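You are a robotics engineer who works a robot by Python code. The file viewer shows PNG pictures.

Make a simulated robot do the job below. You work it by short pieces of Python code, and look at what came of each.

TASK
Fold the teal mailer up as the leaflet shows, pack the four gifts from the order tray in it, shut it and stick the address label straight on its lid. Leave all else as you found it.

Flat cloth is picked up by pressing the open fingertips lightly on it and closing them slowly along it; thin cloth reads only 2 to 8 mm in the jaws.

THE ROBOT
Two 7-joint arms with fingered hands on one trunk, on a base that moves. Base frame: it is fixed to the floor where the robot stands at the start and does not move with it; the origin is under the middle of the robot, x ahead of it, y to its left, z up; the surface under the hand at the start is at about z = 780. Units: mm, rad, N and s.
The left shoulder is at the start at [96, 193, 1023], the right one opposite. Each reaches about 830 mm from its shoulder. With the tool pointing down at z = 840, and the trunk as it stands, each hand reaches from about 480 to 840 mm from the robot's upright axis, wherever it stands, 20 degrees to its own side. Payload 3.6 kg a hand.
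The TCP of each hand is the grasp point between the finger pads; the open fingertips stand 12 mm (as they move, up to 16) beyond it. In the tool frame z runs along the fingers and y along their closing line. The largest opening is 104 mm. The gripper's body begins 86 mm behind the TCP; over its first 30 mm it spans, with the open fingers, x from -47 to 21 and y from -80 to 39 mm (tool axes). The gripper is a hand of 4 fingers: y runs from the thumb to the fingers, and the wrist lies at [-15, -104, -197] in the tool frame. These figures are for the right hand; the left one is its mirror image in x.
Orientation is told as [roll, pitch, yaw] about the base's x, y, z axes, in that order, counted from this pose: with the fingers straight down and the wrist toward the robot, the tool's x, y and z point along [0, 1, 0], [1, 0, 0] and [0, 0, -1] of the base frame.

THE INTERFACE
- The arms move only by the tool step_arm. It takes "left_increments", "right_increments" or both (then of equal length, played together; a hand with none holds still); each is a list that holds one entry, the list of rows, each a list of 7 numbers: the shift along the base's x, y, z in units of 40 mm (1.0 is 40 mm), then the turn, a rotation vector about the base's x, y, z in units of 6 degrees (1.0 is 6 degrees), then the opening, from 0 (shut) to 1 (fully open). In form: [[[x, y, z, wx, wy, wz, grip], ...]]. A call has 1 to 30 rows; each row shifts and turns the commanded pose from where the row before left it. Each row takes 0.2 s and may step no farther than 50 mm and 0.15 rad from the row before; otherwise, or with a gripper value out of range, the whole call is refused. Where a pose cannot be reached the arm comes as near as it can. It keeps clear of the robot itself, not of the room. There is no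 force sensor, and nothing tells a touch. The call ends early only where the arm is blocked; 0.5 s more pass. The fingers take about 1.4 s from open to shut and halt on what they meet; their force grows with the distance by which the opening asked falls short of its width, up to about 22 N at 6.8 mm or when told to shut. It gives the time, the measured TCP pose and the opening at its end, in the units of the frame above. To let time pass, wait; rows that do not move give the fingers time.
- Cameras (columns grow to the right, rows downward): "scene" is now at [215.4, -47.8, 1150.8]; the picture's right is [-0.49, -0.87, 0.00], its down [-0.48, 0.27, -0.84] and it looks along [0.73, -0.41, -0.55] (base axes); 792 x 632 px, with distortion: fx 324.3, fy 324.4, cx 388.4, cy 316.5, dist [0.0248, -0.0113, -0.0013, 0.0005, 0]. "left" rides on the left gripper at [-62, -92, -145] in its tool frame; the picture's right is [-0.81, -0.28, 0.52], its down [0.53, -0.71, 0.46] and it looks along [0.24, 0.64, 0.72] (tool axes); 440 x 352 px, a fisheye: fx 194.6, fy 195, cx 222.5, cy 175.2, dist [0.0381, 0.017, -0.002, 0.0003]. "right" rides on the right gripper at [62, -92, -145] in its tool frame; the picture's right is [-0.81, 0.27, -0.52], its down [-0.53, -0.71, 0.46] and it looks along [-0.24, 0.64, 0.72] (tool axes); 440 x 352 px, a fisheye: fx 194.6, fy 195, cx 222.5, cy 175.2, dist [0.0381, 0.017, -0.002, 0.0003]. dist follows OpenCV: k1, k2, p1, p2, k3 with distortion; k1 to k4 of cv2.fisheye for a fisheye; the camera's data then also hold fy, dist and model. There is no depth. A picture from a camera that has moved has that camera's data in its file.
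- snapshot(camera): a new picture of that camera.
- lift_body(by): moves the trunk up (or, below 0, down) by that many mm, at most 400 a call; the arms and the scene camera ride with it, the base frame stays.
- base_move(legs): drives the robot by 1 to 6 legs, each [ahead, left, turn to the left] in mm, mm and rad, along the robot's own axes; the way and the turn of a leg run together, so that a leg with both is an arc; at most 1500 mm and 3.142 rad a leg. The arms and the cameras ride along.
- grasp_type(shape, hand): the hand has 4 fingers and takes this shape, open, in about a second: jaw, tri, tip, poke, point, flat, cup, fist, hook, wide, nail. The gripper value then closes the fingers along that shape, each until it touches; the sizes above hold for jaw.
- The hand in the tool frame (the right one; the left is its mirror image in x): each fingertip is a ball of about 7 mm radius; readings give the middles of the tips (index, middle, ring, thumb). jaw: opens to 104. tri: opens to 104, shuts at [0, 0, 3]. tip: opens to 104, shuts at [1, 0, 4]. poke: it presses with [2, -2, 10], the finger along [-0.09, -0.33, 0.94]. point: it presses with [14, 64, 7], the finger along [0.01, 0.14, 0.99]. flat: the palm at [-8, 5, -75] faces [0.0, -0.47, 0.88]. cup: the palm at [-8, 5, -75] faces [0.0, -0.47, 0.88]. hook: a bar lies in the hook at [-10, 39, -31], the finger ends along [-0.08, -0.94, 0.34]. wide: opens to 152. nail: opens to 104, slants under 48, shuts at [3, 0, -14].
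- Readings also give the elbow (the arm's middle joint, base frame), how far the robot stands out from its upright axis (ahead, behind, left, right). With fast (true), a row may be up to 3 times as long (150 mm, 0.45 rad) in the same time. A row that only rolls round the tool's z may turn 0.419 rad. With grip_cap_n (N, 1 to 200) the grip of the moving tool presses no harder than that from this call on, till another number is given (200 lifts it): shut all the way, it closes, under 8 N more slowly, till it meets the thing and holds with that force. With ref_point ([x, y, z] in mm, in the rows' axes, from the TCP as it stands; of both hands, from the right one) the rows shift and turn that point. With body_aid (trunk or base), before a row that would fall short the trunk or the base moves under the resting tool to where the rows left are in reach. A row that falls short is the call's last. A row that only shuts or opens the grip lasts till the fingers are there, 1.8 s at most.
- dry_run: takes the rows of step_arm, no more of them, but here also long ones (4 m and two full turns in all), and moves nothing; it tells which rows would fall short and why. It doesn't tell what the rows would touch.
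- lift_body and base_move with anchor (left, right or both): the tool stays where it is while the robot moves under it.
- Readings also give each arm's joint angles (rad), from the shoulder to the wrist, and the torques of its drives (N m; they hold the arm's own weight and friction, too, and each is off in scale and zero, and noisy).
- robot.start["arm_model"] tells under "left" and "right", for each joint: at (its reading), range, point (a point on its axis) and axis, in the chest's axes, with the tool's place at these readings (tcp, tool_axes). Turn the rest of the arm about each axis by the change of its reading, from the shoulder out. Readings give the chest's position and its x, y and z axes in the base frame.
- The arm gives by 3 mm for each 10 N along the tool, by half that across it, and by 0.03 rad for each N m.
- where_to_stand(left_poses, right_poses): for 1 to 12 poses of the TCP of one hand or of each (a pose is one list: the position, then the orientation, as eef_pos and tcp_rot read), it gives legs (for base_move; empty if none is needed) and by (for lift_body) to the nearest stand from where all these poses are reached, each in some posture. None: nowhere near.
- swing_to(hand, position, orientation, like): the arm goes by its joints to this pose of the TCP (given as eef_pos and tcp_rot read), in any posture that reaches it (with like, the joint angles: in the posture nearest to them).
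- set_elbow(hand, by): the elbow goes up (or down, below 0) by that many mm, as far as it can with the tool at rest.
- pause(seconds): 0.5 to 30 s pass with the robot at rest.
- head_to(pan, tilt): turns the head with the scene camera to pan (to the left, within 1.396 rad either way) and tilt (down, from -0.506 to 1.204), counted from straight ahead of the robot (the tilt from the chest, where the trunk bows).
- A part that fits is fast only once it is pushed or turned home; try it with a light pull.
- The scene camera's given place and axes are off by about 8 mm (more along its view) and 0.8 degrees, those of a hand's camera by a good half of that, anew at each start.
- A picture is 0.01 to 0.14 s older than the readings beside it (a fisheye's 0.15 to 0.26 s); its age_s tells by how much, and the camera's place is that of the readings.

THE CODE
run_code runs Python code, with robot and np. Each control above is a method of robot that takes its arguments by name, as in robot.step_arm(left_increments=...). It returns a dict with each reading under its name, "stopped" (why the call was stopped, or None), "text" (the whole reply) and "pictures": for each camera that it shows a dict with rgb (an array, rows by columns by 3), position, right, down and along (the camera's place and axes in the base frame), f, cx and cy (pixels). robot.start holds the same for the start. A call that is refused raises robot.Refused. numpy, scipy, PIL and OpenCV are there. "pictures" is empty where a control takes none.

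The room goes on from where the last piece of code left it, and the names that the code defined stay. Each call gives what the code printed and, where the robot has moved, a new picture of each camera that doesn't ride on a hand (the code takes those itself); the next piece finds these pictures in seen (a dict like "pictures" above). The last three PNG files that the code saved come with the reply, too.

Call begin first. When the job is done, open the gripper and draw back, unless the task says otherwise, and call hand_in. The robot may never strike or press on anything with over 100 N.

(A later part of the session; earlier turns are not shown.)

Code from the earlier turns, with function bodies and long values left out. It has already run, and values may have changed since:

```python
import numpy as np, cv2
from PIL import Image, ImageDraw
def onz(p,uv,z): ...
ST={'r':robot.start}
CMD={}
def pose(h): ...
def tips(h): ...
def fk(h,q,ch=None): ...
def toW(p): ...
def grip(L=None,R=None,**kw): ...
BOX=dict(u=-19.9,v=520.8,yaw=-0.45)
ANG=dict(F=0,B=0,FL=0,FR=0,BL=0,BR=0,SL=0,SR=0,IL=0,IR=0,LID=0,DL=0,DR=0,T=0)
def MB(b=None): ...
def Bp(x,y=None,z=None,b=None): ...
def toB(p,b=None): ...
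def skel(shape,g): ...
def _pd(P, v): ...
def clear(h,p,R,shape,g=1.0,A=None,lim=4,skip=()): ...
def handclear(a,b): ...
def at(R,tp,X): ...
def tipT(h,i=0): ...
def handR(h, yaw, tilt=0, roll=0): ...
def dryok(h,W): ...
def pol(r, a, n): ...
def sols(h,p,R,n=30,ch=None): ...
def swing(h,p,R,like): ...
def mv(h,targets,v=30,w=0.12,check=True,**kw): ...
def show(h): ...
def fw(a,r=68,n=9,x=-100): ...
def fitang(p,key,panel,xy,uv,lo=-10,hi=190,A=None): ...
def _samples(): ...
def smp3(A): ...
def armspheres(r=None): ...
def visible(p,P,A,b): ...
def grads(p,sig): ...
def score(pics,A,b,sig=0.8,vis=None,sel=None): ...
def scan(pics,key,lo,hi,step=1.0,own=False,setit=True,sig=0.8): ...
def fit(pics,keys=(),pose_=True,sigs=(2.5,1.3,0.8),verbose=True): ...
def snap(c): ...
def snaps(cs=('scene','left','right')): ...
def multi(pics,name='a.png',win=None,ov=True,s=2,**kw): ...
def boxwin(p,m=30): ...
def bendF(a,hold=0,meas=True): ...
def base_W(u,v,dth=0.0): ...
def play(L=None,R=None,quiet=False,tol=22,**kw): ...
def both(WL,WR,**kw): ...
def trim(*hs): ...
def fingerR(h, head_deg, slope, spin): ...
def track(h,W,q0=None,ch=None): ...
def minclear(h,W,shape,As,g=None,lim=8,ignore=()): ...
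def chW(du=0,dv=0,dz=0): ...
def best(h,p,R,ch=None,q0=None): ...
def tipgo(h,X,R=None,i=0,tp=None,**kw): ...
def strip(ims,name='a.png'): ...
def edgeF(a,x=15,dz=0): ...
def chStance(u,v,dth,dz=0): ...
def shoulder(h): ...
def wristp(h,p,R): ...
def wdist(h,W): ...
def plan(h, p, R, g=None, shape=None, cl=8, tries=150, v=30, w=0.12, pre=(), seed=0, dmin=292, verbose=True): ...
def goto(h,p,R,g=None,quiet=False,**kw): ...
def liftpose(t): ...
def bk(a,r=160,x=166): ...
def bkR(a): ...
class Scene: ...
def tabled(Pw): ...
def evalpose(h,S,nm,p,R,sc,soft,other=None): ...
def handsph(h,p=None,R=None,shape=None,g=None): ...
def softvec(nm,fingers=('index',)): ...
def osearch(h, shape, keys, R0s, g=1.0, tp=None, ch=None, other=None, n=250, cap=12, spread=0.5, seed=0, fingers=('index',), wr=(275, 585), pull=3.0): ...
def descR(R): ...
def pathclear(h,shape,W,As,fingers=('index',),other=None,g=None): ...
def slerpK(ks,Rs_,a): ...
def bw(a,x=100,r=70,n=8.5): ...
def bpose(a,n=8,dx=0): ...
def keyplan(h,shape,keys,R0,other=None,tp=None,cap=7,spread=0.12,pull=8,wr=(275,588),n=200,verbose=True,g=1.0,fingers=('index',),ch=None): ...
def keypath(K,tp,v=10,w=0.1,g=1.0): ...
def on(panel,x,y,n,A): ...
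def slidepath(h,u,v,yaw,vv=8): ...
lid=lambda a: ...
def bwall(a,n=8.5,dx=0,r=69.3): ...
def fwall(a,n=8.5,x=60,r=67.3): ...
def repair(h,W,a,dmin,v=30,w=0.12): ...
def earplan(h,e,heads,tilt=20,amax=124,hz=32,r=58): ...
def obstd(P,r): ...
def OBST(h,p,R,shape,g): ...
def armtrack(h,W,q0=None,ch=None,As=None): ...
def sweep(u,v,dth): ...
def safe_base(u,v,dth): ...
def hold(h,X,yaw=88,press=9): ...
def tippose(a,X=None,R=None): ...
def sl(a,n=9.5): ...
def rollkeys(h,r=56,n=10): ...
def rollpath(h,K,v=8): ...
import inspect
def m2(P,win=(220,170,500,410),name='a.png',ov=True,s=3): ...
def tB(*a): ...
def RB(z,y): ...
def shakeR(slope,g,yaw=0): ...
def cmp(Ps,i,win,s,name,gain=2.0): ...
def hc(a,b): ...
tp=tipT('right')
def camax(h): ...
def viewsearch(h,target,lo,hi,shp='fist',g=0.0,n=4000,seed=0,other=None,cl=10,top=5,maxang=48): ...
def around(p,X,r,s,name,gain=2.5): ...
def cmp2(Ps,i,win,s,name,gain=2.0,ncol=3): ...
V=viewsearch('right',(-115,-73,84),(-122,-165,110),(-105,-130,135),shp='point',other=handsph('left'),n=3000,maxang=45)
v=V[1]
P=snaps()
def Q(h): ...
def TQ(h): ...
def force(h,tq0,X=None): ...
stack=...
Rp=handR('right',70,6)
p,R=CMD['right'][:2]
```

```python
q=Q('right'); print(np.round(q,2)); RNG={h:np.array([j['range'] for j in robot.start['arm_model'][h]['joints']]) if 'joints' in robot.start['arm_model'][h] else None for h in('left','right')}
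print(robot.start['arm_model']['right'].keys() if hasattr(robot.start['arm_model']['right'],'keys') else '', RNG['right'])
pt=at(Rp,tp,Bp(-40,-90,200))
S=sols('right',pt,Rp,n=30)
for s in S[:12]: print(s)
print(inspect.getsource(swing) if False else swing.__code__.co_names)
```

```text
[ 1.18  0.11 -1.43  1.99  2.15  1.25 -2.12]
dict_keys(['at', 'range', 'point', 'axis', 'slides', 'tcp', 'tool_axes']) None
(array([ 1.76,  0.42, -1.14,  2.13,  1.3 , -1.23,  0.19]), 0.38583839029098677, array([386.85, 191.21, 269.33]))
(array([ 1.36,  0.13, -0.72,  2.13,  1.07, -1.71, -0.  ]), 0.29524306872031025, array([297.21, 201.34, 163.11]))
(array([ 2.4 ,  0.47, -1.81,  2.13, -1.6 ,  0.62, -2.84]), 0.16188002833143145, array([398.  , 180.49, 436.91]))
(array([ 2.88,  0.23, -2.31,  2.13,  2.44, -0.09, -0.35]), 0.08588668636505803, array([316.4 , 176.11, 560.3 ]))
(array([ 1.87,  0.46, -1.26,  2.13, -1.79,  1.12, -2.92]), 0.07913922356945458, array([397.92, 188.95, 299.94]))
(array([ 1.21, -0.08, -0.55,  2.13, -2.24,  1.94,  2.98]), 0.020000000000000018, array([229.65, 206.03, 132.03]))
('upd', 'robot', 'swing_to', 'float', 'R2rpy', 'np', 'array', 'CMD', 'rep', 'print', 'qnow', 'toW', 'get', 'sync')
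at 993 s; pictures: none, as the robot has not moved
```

```python
def jcheck(h,q0,q1,shp,g,n=16,other=None):
    out=[]
    for t in np.linspace(0,1,n):
        p,R=fk(h,q0+(q1-q0)*t)[:2]; sp=handsph(h,p,R,shp,g)
        c=clear(h,p,R,shp,g,lim=40); m=min([v[1] for v in c.values()]) if c else 40
        out.append((np.round(toB(p)).tolist(),round(m),round(hc(other,sp)) if other is not None else None,round((sp[:,2]-sp[:,3]).min()-780)))
    return out
for o in jcheck('right',Q('right'),S[0][0],'point',0.0,other=handsph('left')): print(o)
```

```text
([-21.0, 7.0, 192.0], 40, 92, 124)
([-44.0, 7.0, 230.0], 40, 103, 139)
([-66.0, -2.0, 264.0], 40, 103, 149)
([-86.0, -17.0, 290.0], 40, 108, 159)
([-104.0, -38.0, 309.0], 40, 117, 171)
([-118.0, -61.0, 318.0], 40, 123, 182)
([-128.0, -84.0, 319.0], 40, 127, 195)
([-133.0, -105.0, 312.0], 40, 131, 208)
([-133.0, -122.0, 299.0], 40, 131, 217)
([-127.0, -133.0, 281.0], 40, 132, 227)
([-115.0, -139.0, 261.0], 40, 129, 239)
([-97.0, -139.0, 240.0], 40, 120, 253)
([-73.0, -134.0, 222.0], 40, 108, 240)
([-45.0, -124.0, 207.0], 40, 106, 225)
([-12.0, -112.0, 197.0], 40, 116, 206)
([23.0, -98.0, 193.0], 40, 108, 193)
at 993 s; pictures: none, as the robot has not moved
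```

```python
swing('right',pt,Rp,S[0][0])
print(np.round(Q('right'),2))
mv('right',[(at(Rp,tp,Bp(-105,-60,140)),Rp,0.0),(at(Rp,tp,Bp(-112,-56,110)),Rp,0.0)],v=18,quiet=True); trim('right')
P=snaps(); fit(P,keys=('F','B','LID')); show('left'); show('right'); m2(P)
```

```text
right p [ 409.1 -477.1  973.2] err [ 1.72 -1.66  0.13] rerr [ 0.15  0.17 -0.23] w 95.6
[ 1.76  0.41 -1.14  2.12  1.3  -1.24  0.19] [385.15 190.42 268.1 ]
[ 1.76  0.41 -1.14  2.12  1.3  -1.24  0.19]
BOX {'u': 72.3, 'v': 513.8, 'yaw': -18.4} {'F': 90.0, 'B': 87.3, 'LID': -2.4} score 340
left tcp [-117.57  -15.45   20.8 ] cmd [-114.79  -13.08   22.  ] tipsB [[-107.8, -19.8, 17.9], [-107.3, -4.7, 18.7], [-107.2, 12.0, 21.7], [-125.9, -14.9, 20.0]] tq [ 9.84  7.03  7.12  0.89  0.62 -0.34  0.  ]
right tcp [-50.96 -63.32 102.8 ] cmd [-50.96 -63.32 102.8 ] tipsB [[-113.3, -53.7, 109.9], [-36.0, -58.9, 158.0], [-26.3, -45.8, 162.8], [-82.0, -69.2, 132.7]] tq [10.61 -2.13  9.26  2.12 -0.09  0.56 -0.11]
at 998 s; pictures: scene, a.png, b.png
```

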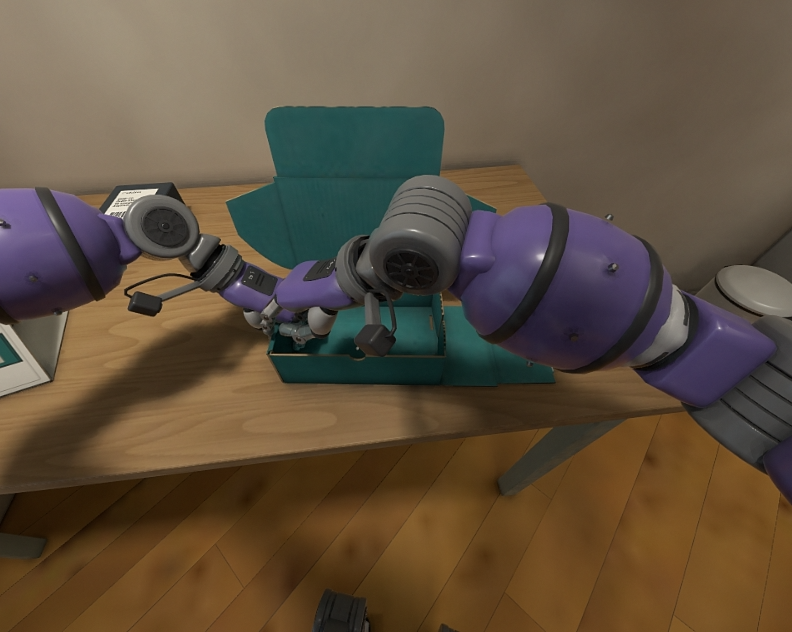

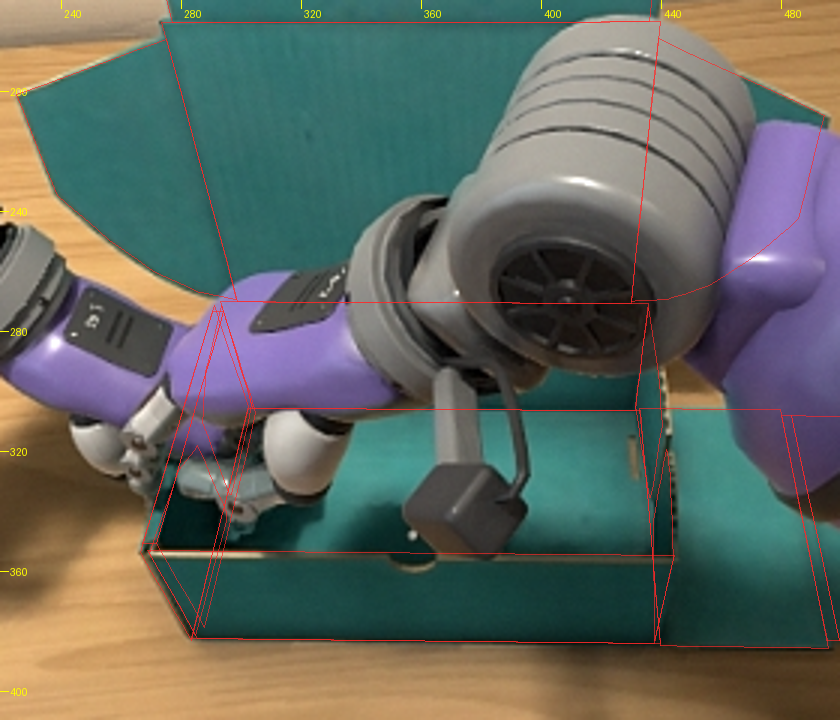

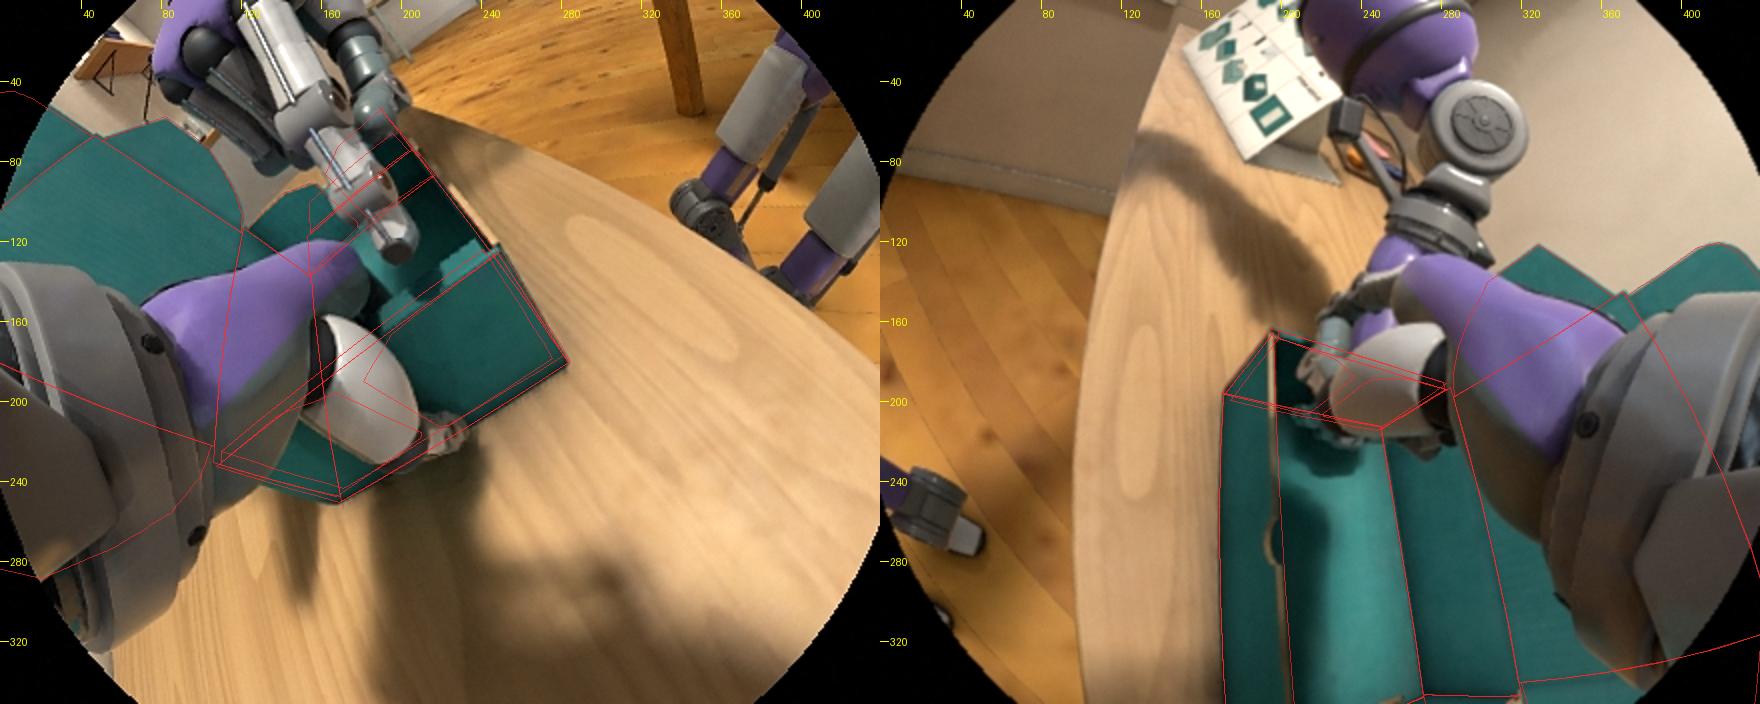

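```python
print(np.round(toB(onz(P[1],(238.5,120.5),780+88.5)),1))
grip(L=0.0,grip_cap_n=9)
Rp=CMD['right'][1]; tq0=None
Ps=[[None,snap('left')]]
X=np.array([-112.5,-56,100.]); corr_=np.zeros(3)
for z in (100,97,94,91,88,85,82,79):
    X[2]=z
    mv('right',[(at(Rp,tp,Bp(X+corr_)),Rp,0.0)],v=4,quiet=True)
    t=toB(tips('right')[0])
    if tq0 is None: tq0=TQ('right')
    print(z,np.round(t,1),force('right',tq0,tips('right')[0]),np.round(tipT('right'),1))
    corr_[0]+=0.7*(X[0]-t[0])
    if z in(94,85,79): Ps.append([None,snap('left')])
show('left')
cmp(Ps,1,(195,100,265,170),6,'a.png')
```

```text
[[-112.5  -73.5   88.5]]
left p [ 551.1 -398.9  800.9] err [-0.53  3.49 -1.1 ] rerr [ 0.29 -0.19  0.29] w 12.3
100 [-111.2  -57.4  100.5] [0. 0. 0.] [13.7 62.  -0.6]
97 [-113.1  -56.2   96.4] [-2.9  1.  -0.6] [13.7 62.  -0.6]
94 [-113.2  -56.8   95.1] [ 0.2 -0.1 -1.6] [14.3 63.4 -0.3]
91 [-114.3  -55.9   93.6] [ 0.2 -0.3 -3.8] [13.5 63.8  0.4]
88 [-112.2  -56.9   93.1] [-1.9 -0.2 -6.9] [13.7 63.3  0.1]
85 [-114.   -55.3   93.5] [ -0.9  -0.7 -10.3] [14.4 64.7 -1.4]
82 [-113.5  -55.3   91.5] [  0.6  -1.9 -12. ] [15.3 65.4 -1.1]
79 [-112.9  -55.6   91.6] [  4.5  -3.7 -12.6] [13.6 64.7 -1.2]
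left tcp [-117.77  -15.68   20.4 ] cmd [-114.79  -13.08   22.  ] tipsB [[-107.7, -22.5, 17.0], [-107.1, -5.8, 17.6], [-106.2, 10.7, 20.3], [-128.7, -16.4, 18.8]] tq [10.69  6.09  7.54  2.    1.16 -0.29  0.1 ]
at 1004 s; pictures: scene, a.png
```

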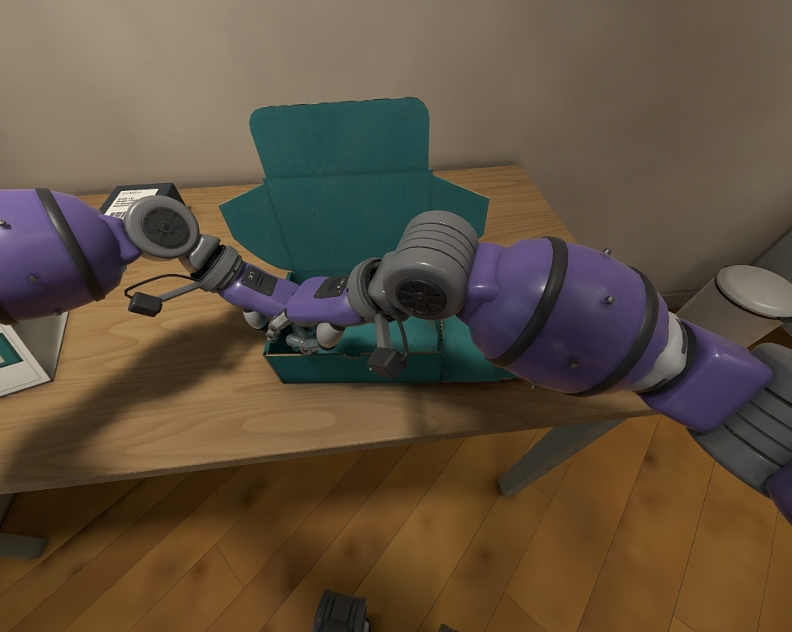

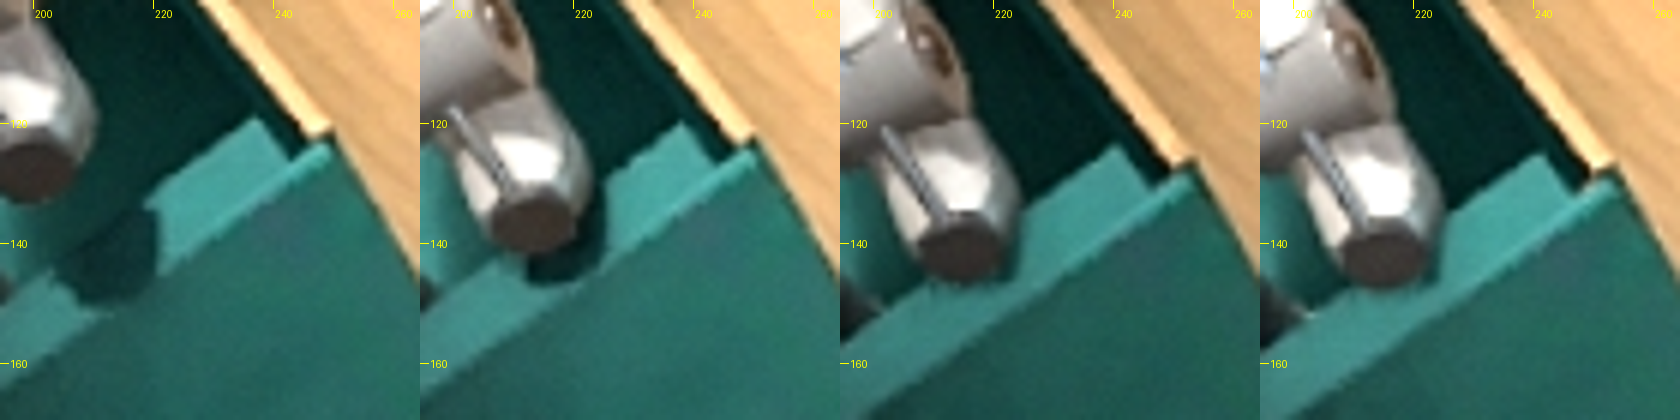

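```python
mv('right',[(at(Rp,tp,Bp(-110,-56,98)),Rp,0.0)],v=3,quiet=True)
Rp=handR('right',70,20)
mv('right',[(at(Rp,tp,Bp(-105,-60,118)),Rp,0.0)],v=8,quiet=True)
grip(L=0.0,grip_cap_n=14)
P=snaps(); fit(P,keys=('F','B','LID')); show('left'); show('right'); m2(P)
```

```text
left p [ 551.  -398.7  800.9] err [-0.63  3.69 -1.1 ] rerr [ 0.19 -0.12  0.29] w 8.2
BOX {'u': 71.7, 'v': 517.9, 'yaw': -16.4} {'F': 89.6, 'B': 87.3, 'LID': -2.4} score 334
left tcp [-116.33  -15.18   20.9 ] cmd [-113.38  -12.86   22.  ] tipsB [[-107.0, -22.3, 18.3], [-106.0, -4.6, 18.2], [-104.6, 12.4, 21.1], [-125.6, -15.7, 18.8]] tq [10.22  6.91  7.23  0.84  0.64 -0.35 -0.04]
right tcp [-43.75 -70.05  97.2 ] cmd [-45.55 -68.79  96.25] tipsB [[-103.6, -60.6, 118.4], [-16.7, -70.9, 147.8], [-5.7, -58.3, 151.4], [-67.5, -78.5, 132.7]] tq [11.03 -2.82  9.22  2.8   0.08  0.62 -0.06]
at 1008 s; pictures: scene, a.png, b.png
```

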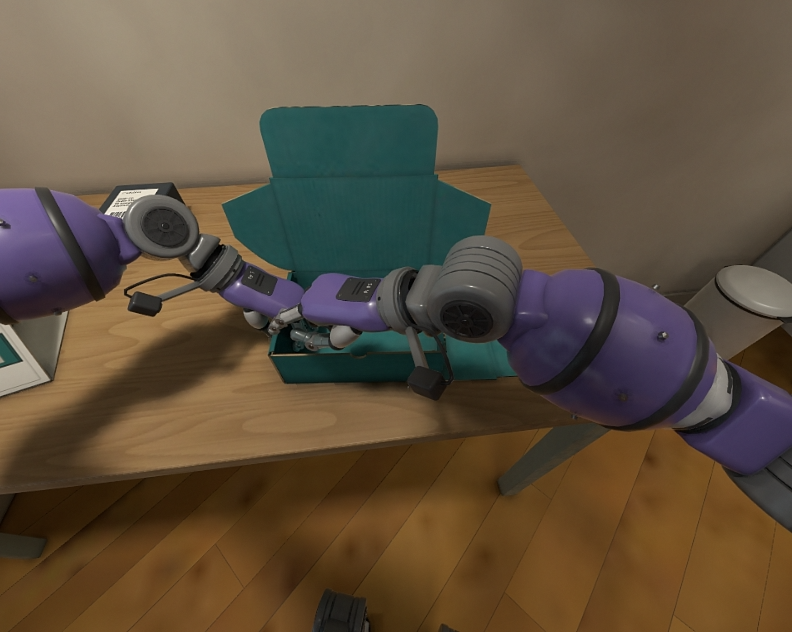

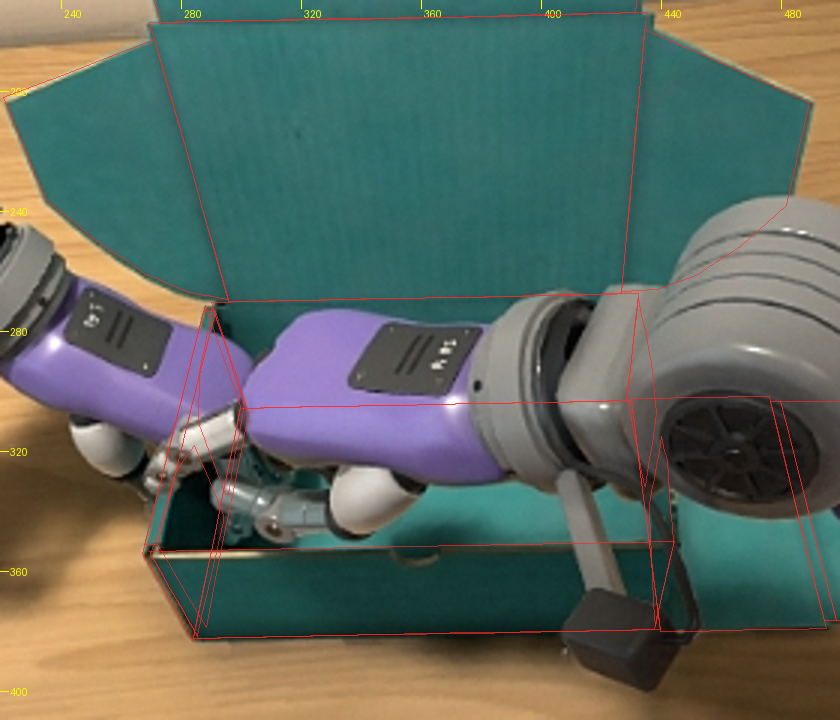

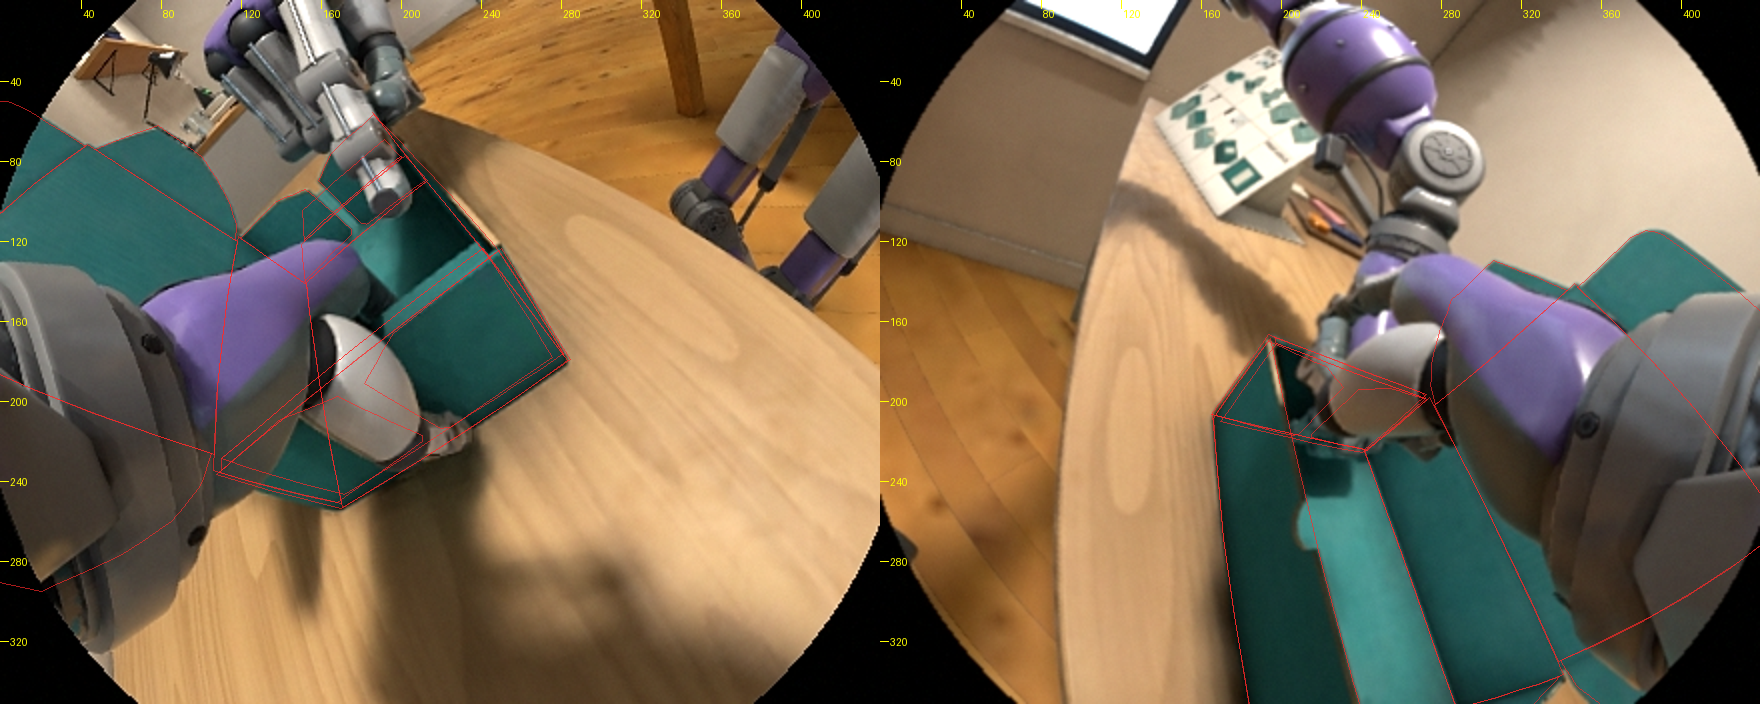

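```python
RL=handR('left',90,0)
pl=toB(pose('left')[0])
play(L=[(CMD['left'][0],CMD['left'][1],0.16)]*2,quiet=True)
mv('left',[(Bp(-113,-6,48),RL,0.16)],v=7,quiet=True)
grip(L=0.0,grip_cap_n=12)
P=snaps(); fit(P,keys=('F','B','LID')); show('left')
T=[toB(t) for t in tips('left')]; st=0.25*(T[0][0]+T[1][0])+0.5*T[3][0]; print('stack',st)
print(np.round(toB(onz(P[1],(238.5,120.5),780+88.5)),1), hc(handsph('left'),handsph('right',at(Rp,tp,Bp(-116,-56,90)),Rp,'point',0.0)))
Rp=handR('right',70,20)
mv('right',[(at(Rp,tp,Bp(st-1,-58,101)),Rp,0.0)],v=6,quiet=True); show('right')
P=snaps(); m2(P)
around(P[1],(-116,-65,88),35,10,'c.png',gain=1.8)
```

```text
left p [ 555.8 -403.8  828.6] err [-1.67  2.21  0.6 ] rerr [ 0.15 -0.21 -0.09] w 14.1
BOX {'u': 69.8, 'v': 519.6, 'yaw': -16.7} {'F': 90.0, 'B': 87.3, 'LID': -2.8} score 313
left tcp [-111.79  -10.17   48.6 ] cmd [-110.66   -7.64   48.  ] tipsB [[-100.8, -16.4, 45.7], [-98.6, 0.6, 45.1], [-101.8, 17.7, 49.0], [-123.4, -10.6, 46.4]] tq [ 9.62  6.71  6.96  0.53  0.59 -0.44 -0.01]
stack -111.55700088116514
[[-75.6 -67.   88.5]] 19.198050462535434
right tcp [-51.81 -65.16  79.1 ] cmd [-52.61 -64.6   79.25] tipsB [[-112.0, -57.5, 100.2], [-24.8, -65.1, 129.7], [-14.3, -52.2, 133.4], [-75.3, -74.3, 114.6]] tq [10.2  -3.08  9.    2.77  0.05  0.7  -0.02]
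at 1012 s; pictures: scene, a.png, b.png, c.png
```

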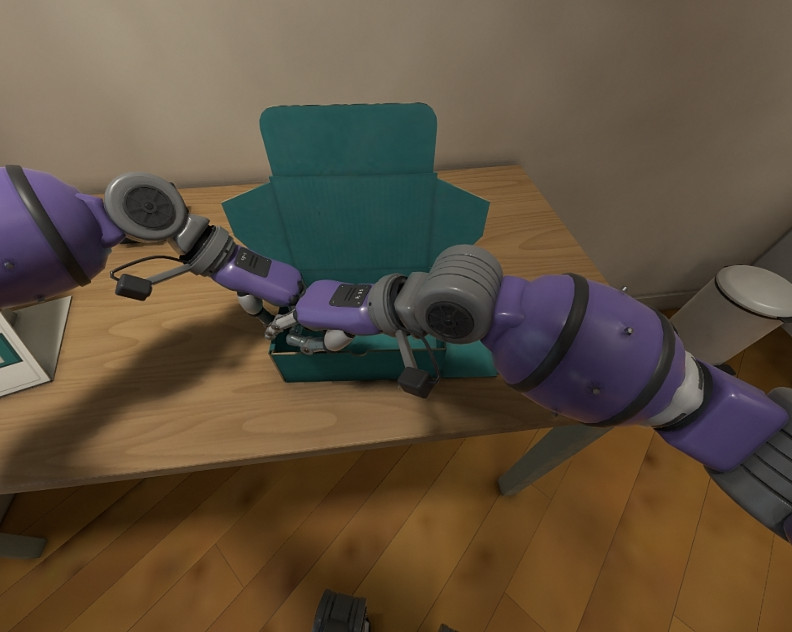

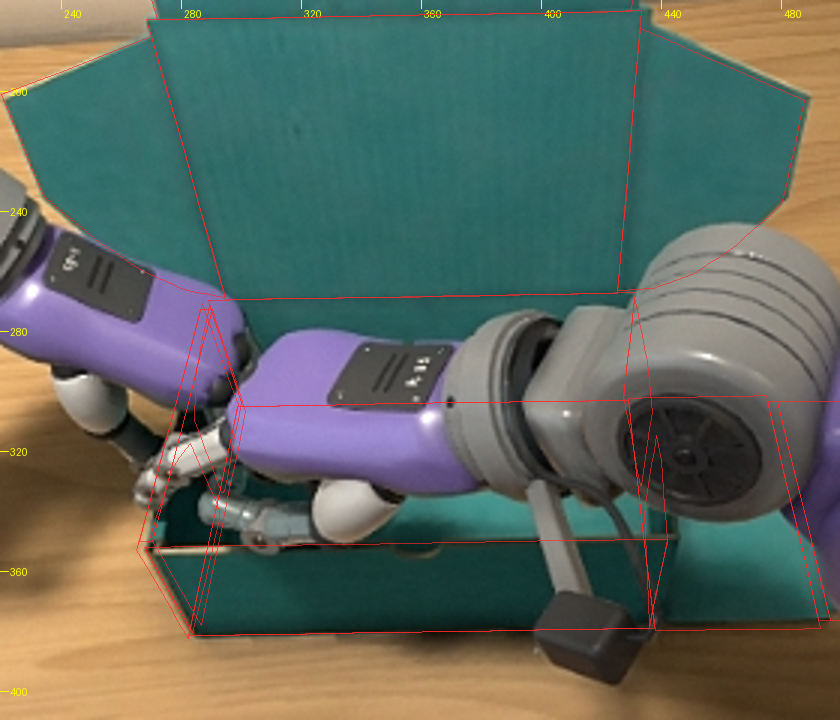

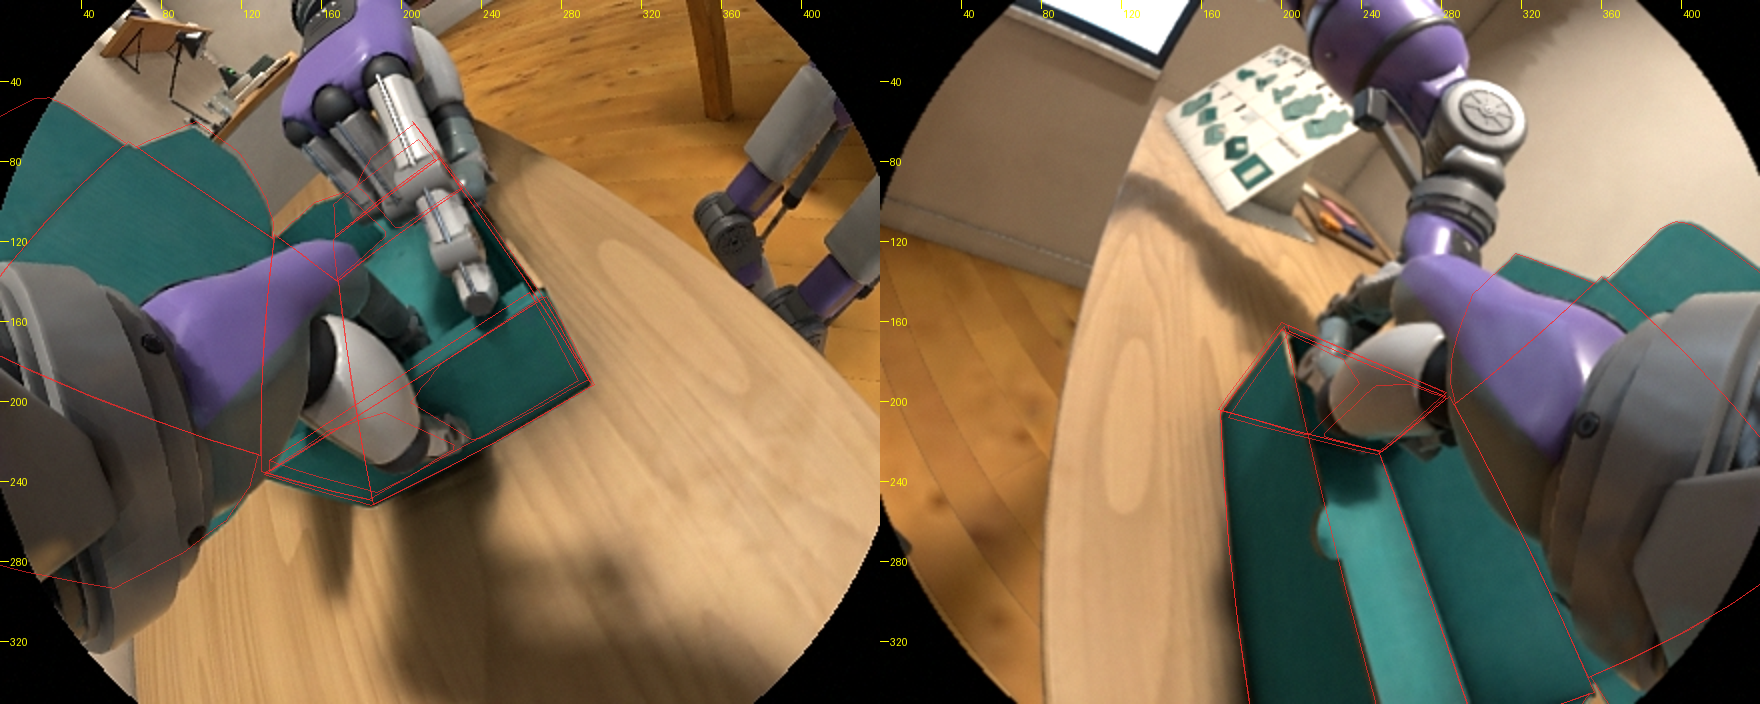

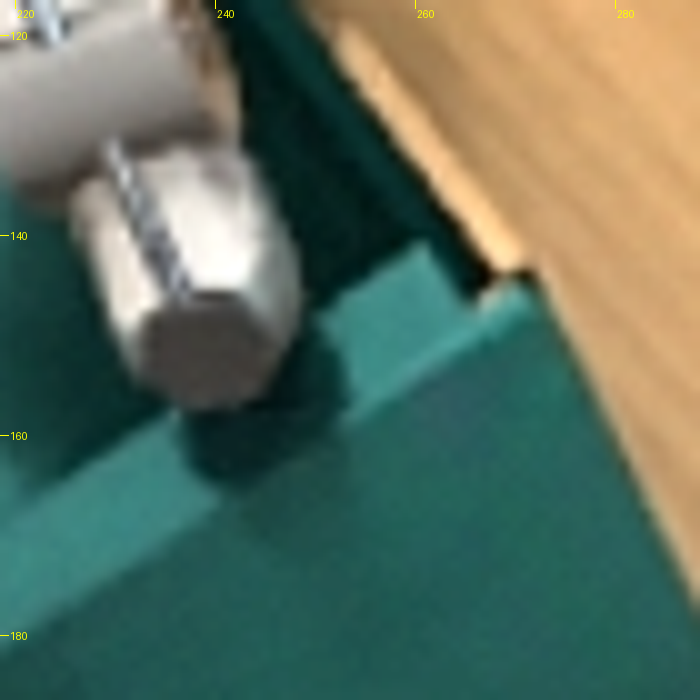

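```python
xs=toB(onz(P[1],(261,140.5),780+88.5))[0]; print(xs)
xs=np.ravel(xs)[0]
X=np.array([xs-3.8,-57,98.]); corr_=np.zeros(3); tq0=TQ('right')
def rpress(z):
    X[2]=z
    mv('right',[(at(Rp,tp,Bp(X+corr_)),Rp,0.0)],v=4,quiet=True)
    t=toB(tips('right')[0])
    print(z,np.round(t,1),force('right',tq0,tips('right')[0]),np.round(tipT('right'),1))
    return t
for z in (97,94,91,88,84,80):
    t=rpress(z)
    if z>90: corr_[0]+=0.6*(X[0]-t[0])
Ps=[[None,snap('left')]]
pLB=toB(CMD['left'][0]); tqL=TQ('left')
grip(L=0.0,grip_cap_n=15)
for z in (40,32,24,18):
    play(L=[(Bp(pLB[0],pLB[1],z+4),RL,0.0),(Bp(pLB[0],pLB[1],z),RL,0.0)],quiet=True); show('left'); print(force('left',tqL),np.round(toB(tips('right')[0]),1))
Ps.append([None,snap('left')])
def cmpat(Ps,i,X,r,s,name,gain=1.8):
    ims=[around(Q_[i],X,r,s,None,gain=gain) for Q_ in Ps]
    im=Image.new('RGB',(sum(k.width for k in ims),ims[0].height)); x=0
    for k in ims: im.paste(k,(x,0)); x+=k.width
    im.save(name)
cmpat([P]+Ps,1,(-112,-65,88),32,9,'a.png')
```

```text
[-109.89  -73.51   88.5 ]
97 [-114.8  -56.4   95.1] [ 0.4 -0.6  0.7] [13.8 62.7  0.3]
94 [-113.2  -57.2   93.5] [ 3.3 -1.9 -0.2] [14.1 63.3 -0.4]
91 [-114.6  -57.3   93.5] [ 3.  -1.7 -1.8] [14.6 64.3  0.3]
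88 [-114.3  -57.3   92.8] [ 5.3 -2.8 -2.4] [14.5 64.7 -1.9]
84 [-116.1  -58.2   91.5] [ 5.5 -3.5 -5.2] [14.8 67.  -1.8]
80 [-117.8  -55.9   90.7] [ 2.  -1.1 -7.9] [13.8 68.2 -2.6]
left p [ 556.8 -402.8  827.7] err [-0.67  3.21 -0.3 ] rerr [ 0.07 -0.11 -0.09] w 6.2
left tcp [-111.56   -9.36   47.9 ] cmd [-110.66   -7.64   40.  ] tipsB [[-102.8, -14.7, 45.1], [-102.7, 2.0, 44.9], [-103.5, 18.4, 48.1], [-121.5, -9.0, 44.1]] tq [ 5.26  5.94  3.02 -0.72 -0.56 -0.1  -0.1 ]
[  1.2   2.7 -14.9] [-118.1  -57.8   88.1]
left tcp [-111.33   -7.29   41.4 ] cmd [-110.66   -7.64   32.  ] tipsB [[-102.6, -12.6, 38.6], [-102.4, 3.5, 39.8], [-101.9, 20.8, 40.9], [-121.2, -6.9, 37.6]] tq [ 4.21  6.92  2.11 -1.86 -1.18  0.19 -0.18]
[ -1.    3.6 -17.8] [-117.7  -57.3   88.6]
left tcp [-112.36   -8.32   32.7 ] cmd [-110.66   -7.64   24.  ] tipsB [[-103.6, -15.7, 28.5], [-102.8, 2.9, 29.8], [-103.0, 19.8, 32.2], [-121.2, -8.6, 30.3]] tq [ 3.14  6.16  1.53 -0.68 -0.81  0.19 -0.03]
[  0.4   1.  -18.3] [-115.6  -57.6   89. ]
left tcp [-111.85   -7.58   26.3 ] cmd [-110.66   -7.64   18.  ] tipsB [[-103.1, -15.0, 22.1], [-102.3, 3.6, 23.4], [-102.5, 20.5, 25.8], [-121.4, -6.9, 24.7]] tq [ 3.73  5.89  1.86 -0.26 -0.5   0.26 -0.05]
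[  0.9   0.2 -16.5] [-115.8  -57.6   89.2]
at 1020 s; pictures: scene, a.png
```

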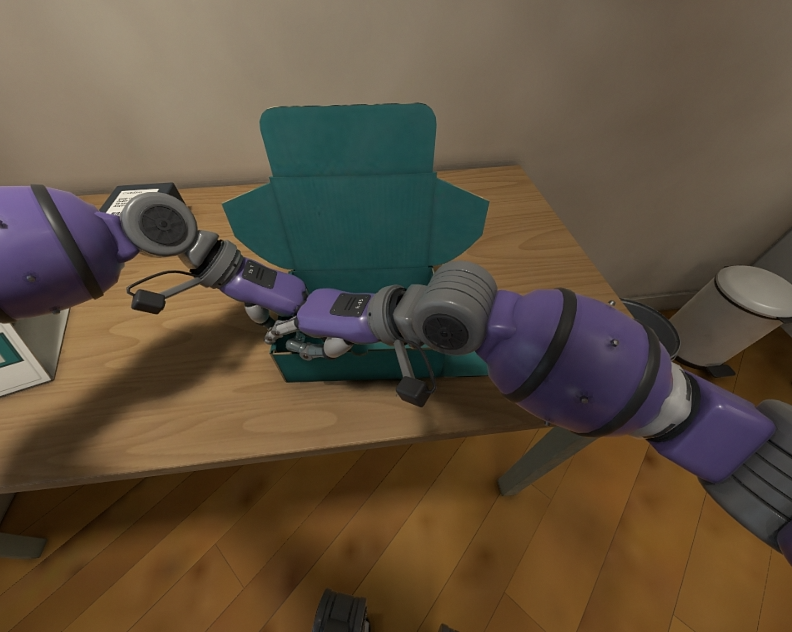

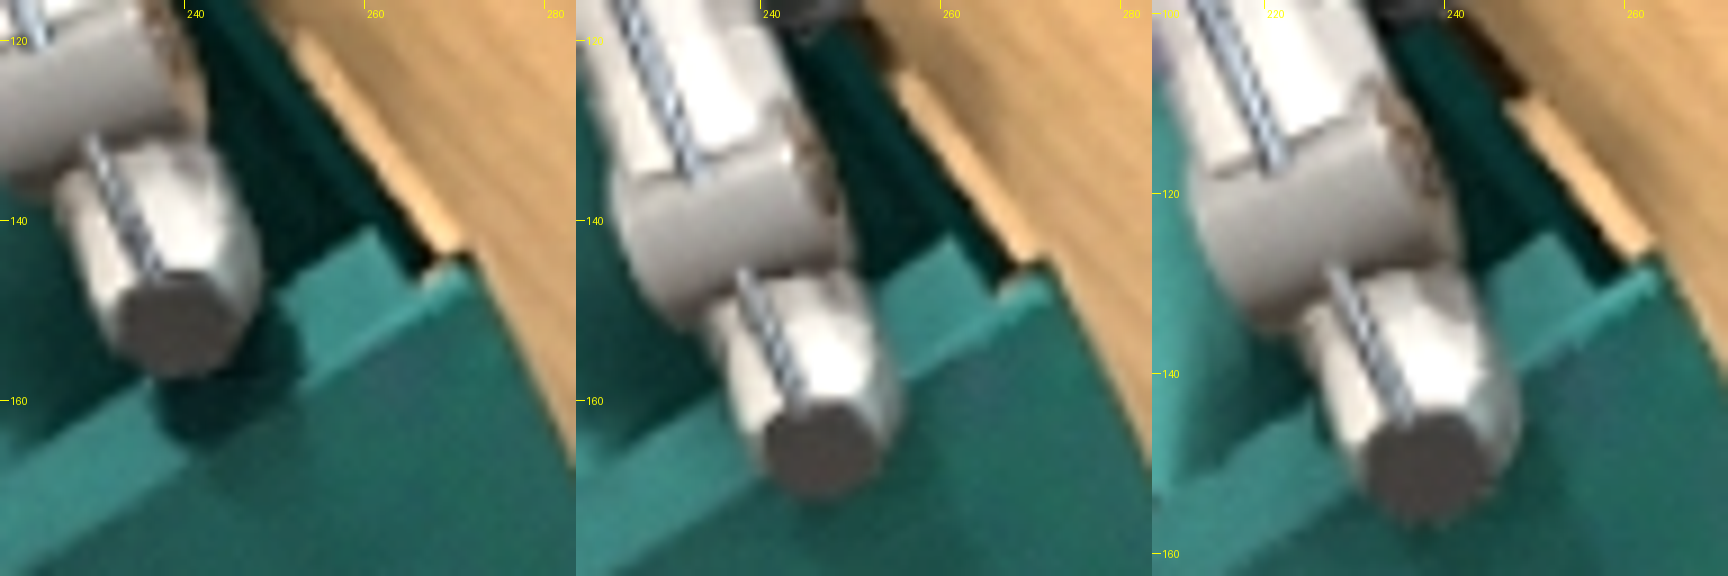

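```python
pl=toB(pose('left')[0]); play(L=[(Bp(pLB[0],pLB[1],pl[2]-1),RL,0.0)]*2,quiet=True)
mv('right',[(at(Rp,tp,Bp(-112,-57,100)),Rp,0.0)],v=5,quiet=True)
mv('right',[(at(Rp,tp,Bp(-95,-65,135)),Rp,0.0),(at(Rp,tp,Bp(10,-110,190)),Rp,0.0)],v=25,quiet=True)
P=snaps(); fit(P,keys=('F','B','LID','FR','BR')); show('left'); m2(P)
RL2=handR('left',90,12)
oth=np.vstack([handsph('left'),handsph('left',Bp(-115,-8,14),RL2,'jaw',0.05)])
V=viewsearch('right',(-115,-73,84),(-125,-175,100),(-100,-135,125),shp='point',other=oth,n=3000,maxang=45,top=8)
for v in V: print(v[3:],np.round(toB(v[1])),np.round(MB().T@v[2][:,2],2),np.round(best('right',v[1],v[2])[0][1],2))
```

```text
BOX {'u': 82.8, 'v': 528.6, 'yaw': -10.2} {'F': 92.2, 'B': 85.0, 'LID': -6.1, 'FR': 74.3, 'BR': 90.1} score 175
left tcp [-124.52   -7.02   26.6 ] cmd [-122.07   -6.37   25.3 ] tipsB [[-113.6, -14.3, 22.6], [-114.3, 3.1, 23.6], [-116.5, 18.8, 28.0], [-133.8, -7.1, 24.9]] tq [ 9.13  7.17  5.96  0.4  -0.05  0.03 -0.11]
(array([-111., -135.,  105.]), 66, 37, 0.25) [-41.  27. 152.] [ 0.66  0.7  -0.29] [ 1.43 -0.15 -1.6   1.65 -0.65 -1.57  0.38]
(array([-116., -140.,  111.]), 72, 28, 0.37) [-29.  19.  88.] [ 0.34  0.63 -0.7 ] [ 1.22 -0.03 -1.42  1.74 -0.62 -1.42  0.86]
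(array([-121., -145.,  106.]), 76, 25, 0.29) [-20.   7.  98.] [ 0.58  0.54 -0.62] [ 1.36 -0.11 -1.53  1.69 -0.51 -1.67  0.65]
(array([-125., -147.,  111.]), 79, 21, 0.37) [-31.   4.  67.] [ 0.25  0.58 -0.78] [ 1.14 -0.04 -1.39  1.75 -0.63 -1.45  1.01]
(array([-107., -141.,  101.]), 71, 43, 0.39) [ -8.   9. 129.] [ 0.4   0.79 -0.47] [ 1.05 -0.01 -1.36  1.76 -1.1  -1.32  0.95]
(array([-109., -144.,  108.]), 75, 37, 0.34) [ -6.   7. 110.] [ 0.55  0.6  -0.59] [ 1.27 -0.06 -1.47  1.75 -0.68 -1.61  0.69]
(array([-109., -141.,  118.]), 76, 39, 0.27) [ -5.   9. 110.] [ 0.63  0.5  -0.6 ] [ 1.45 -0.1  -1.55  1.71 -0.41 -1.73  0.62]
(array([-103., -146.,  105.]), 77, 38, 0.27) [10. -8. 68.] [ 0.64  0.34 -0.69] [ 1.17 -0.13 -1.31  1.68 -0.53 -1.68  0.37]
at 1024 s; pictures: scene, a.png, b.png
```

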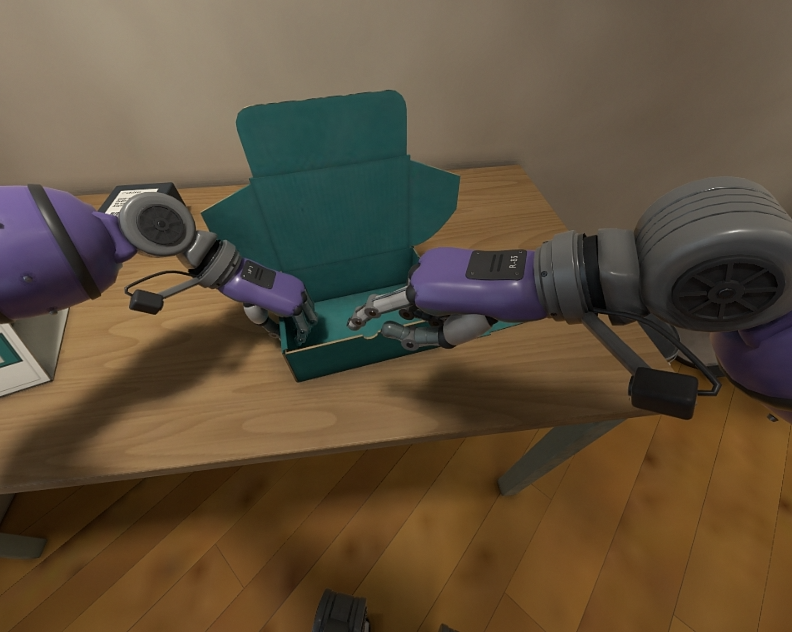

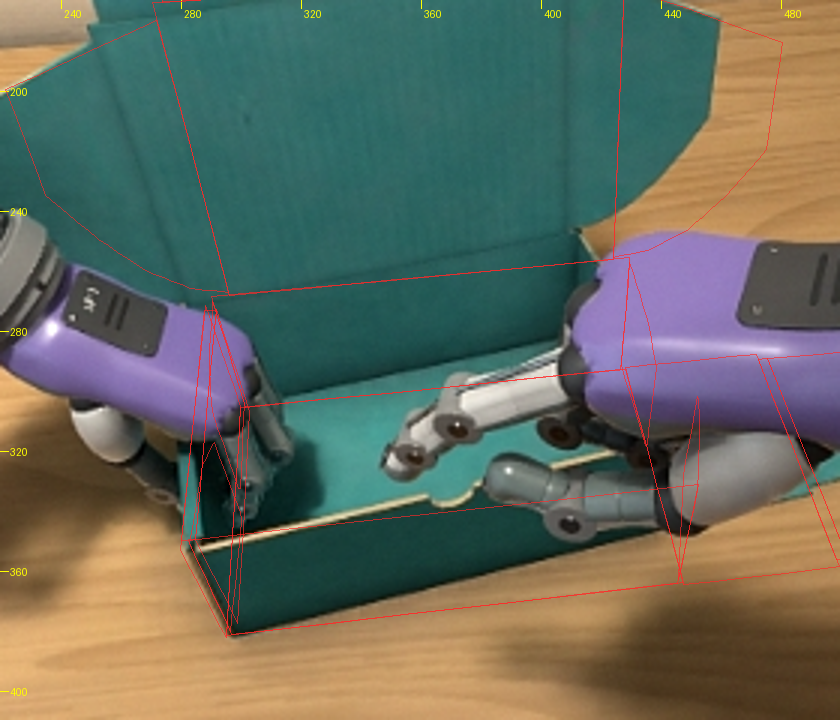

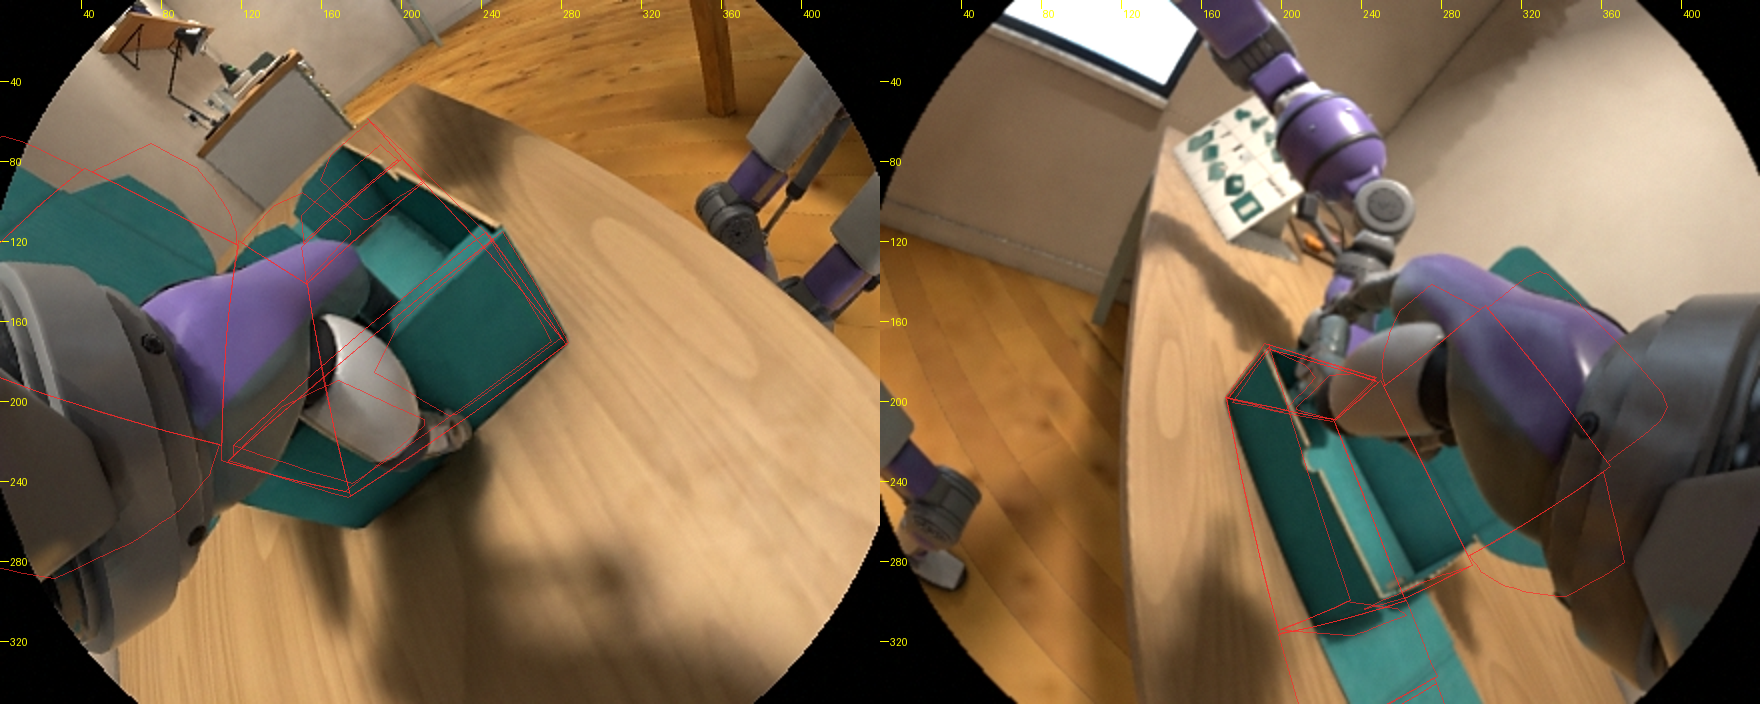

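```python
a=toW(np.ravel(onz(P[0],(297,381.5),780))); b=toW(np.ravel(onz(P[0],(432,348.5),780)))
yaw=np.degrees(np.arctan2(b[1]-a[1],b[0]-a[0])); c,s=np.cos(np.radians(yaw)),np.sin(np.radians(yaw))
BOX.update(u=a[0]+c*119-s*78,v=a[1]+s*119+c*78,yaw=yaw); print(BOX)
ANG.update(F=89,B=87.5,LID=-2.5,FR=87,BR=88)
fit(P,keys=()); fit(P,keys=('F','B','LID','FR','BR')); show('left'); m2(P,win=(190,150,540,410))
```

```text
{'u': np.float64(77.13090961835827), 'v': np.float64(547.5614047174245), 'yaw': np.float64(-1.8802487966062587)}
BOX {'u': 75.2, 'v': 547.0, 'yaw': -1.7} {} score 394
BOX {'u': 75.2, 'v': 546.6, 'yaw': -1.7} {'F': 90.6, 'B': 86.2, 'LID': -0.6, 'FR': 82.2, 'BR': 87.4} score 399
left tcp [-116.09   -6.18   26.6 ] cmd [-113.57   -5.89   25.3 ] tipsB [[-106.4, -15.0, 22.6], [-104.4, 2.3, 23.6], [-104.3, 18.2, 28.0], [-125.2, -4.9, 24.9]] tq [ 9.13  7.17  5.96  0.4  -0.05  0.03 -0.11]
at 1024 s; pictures: a.png, b.png
```

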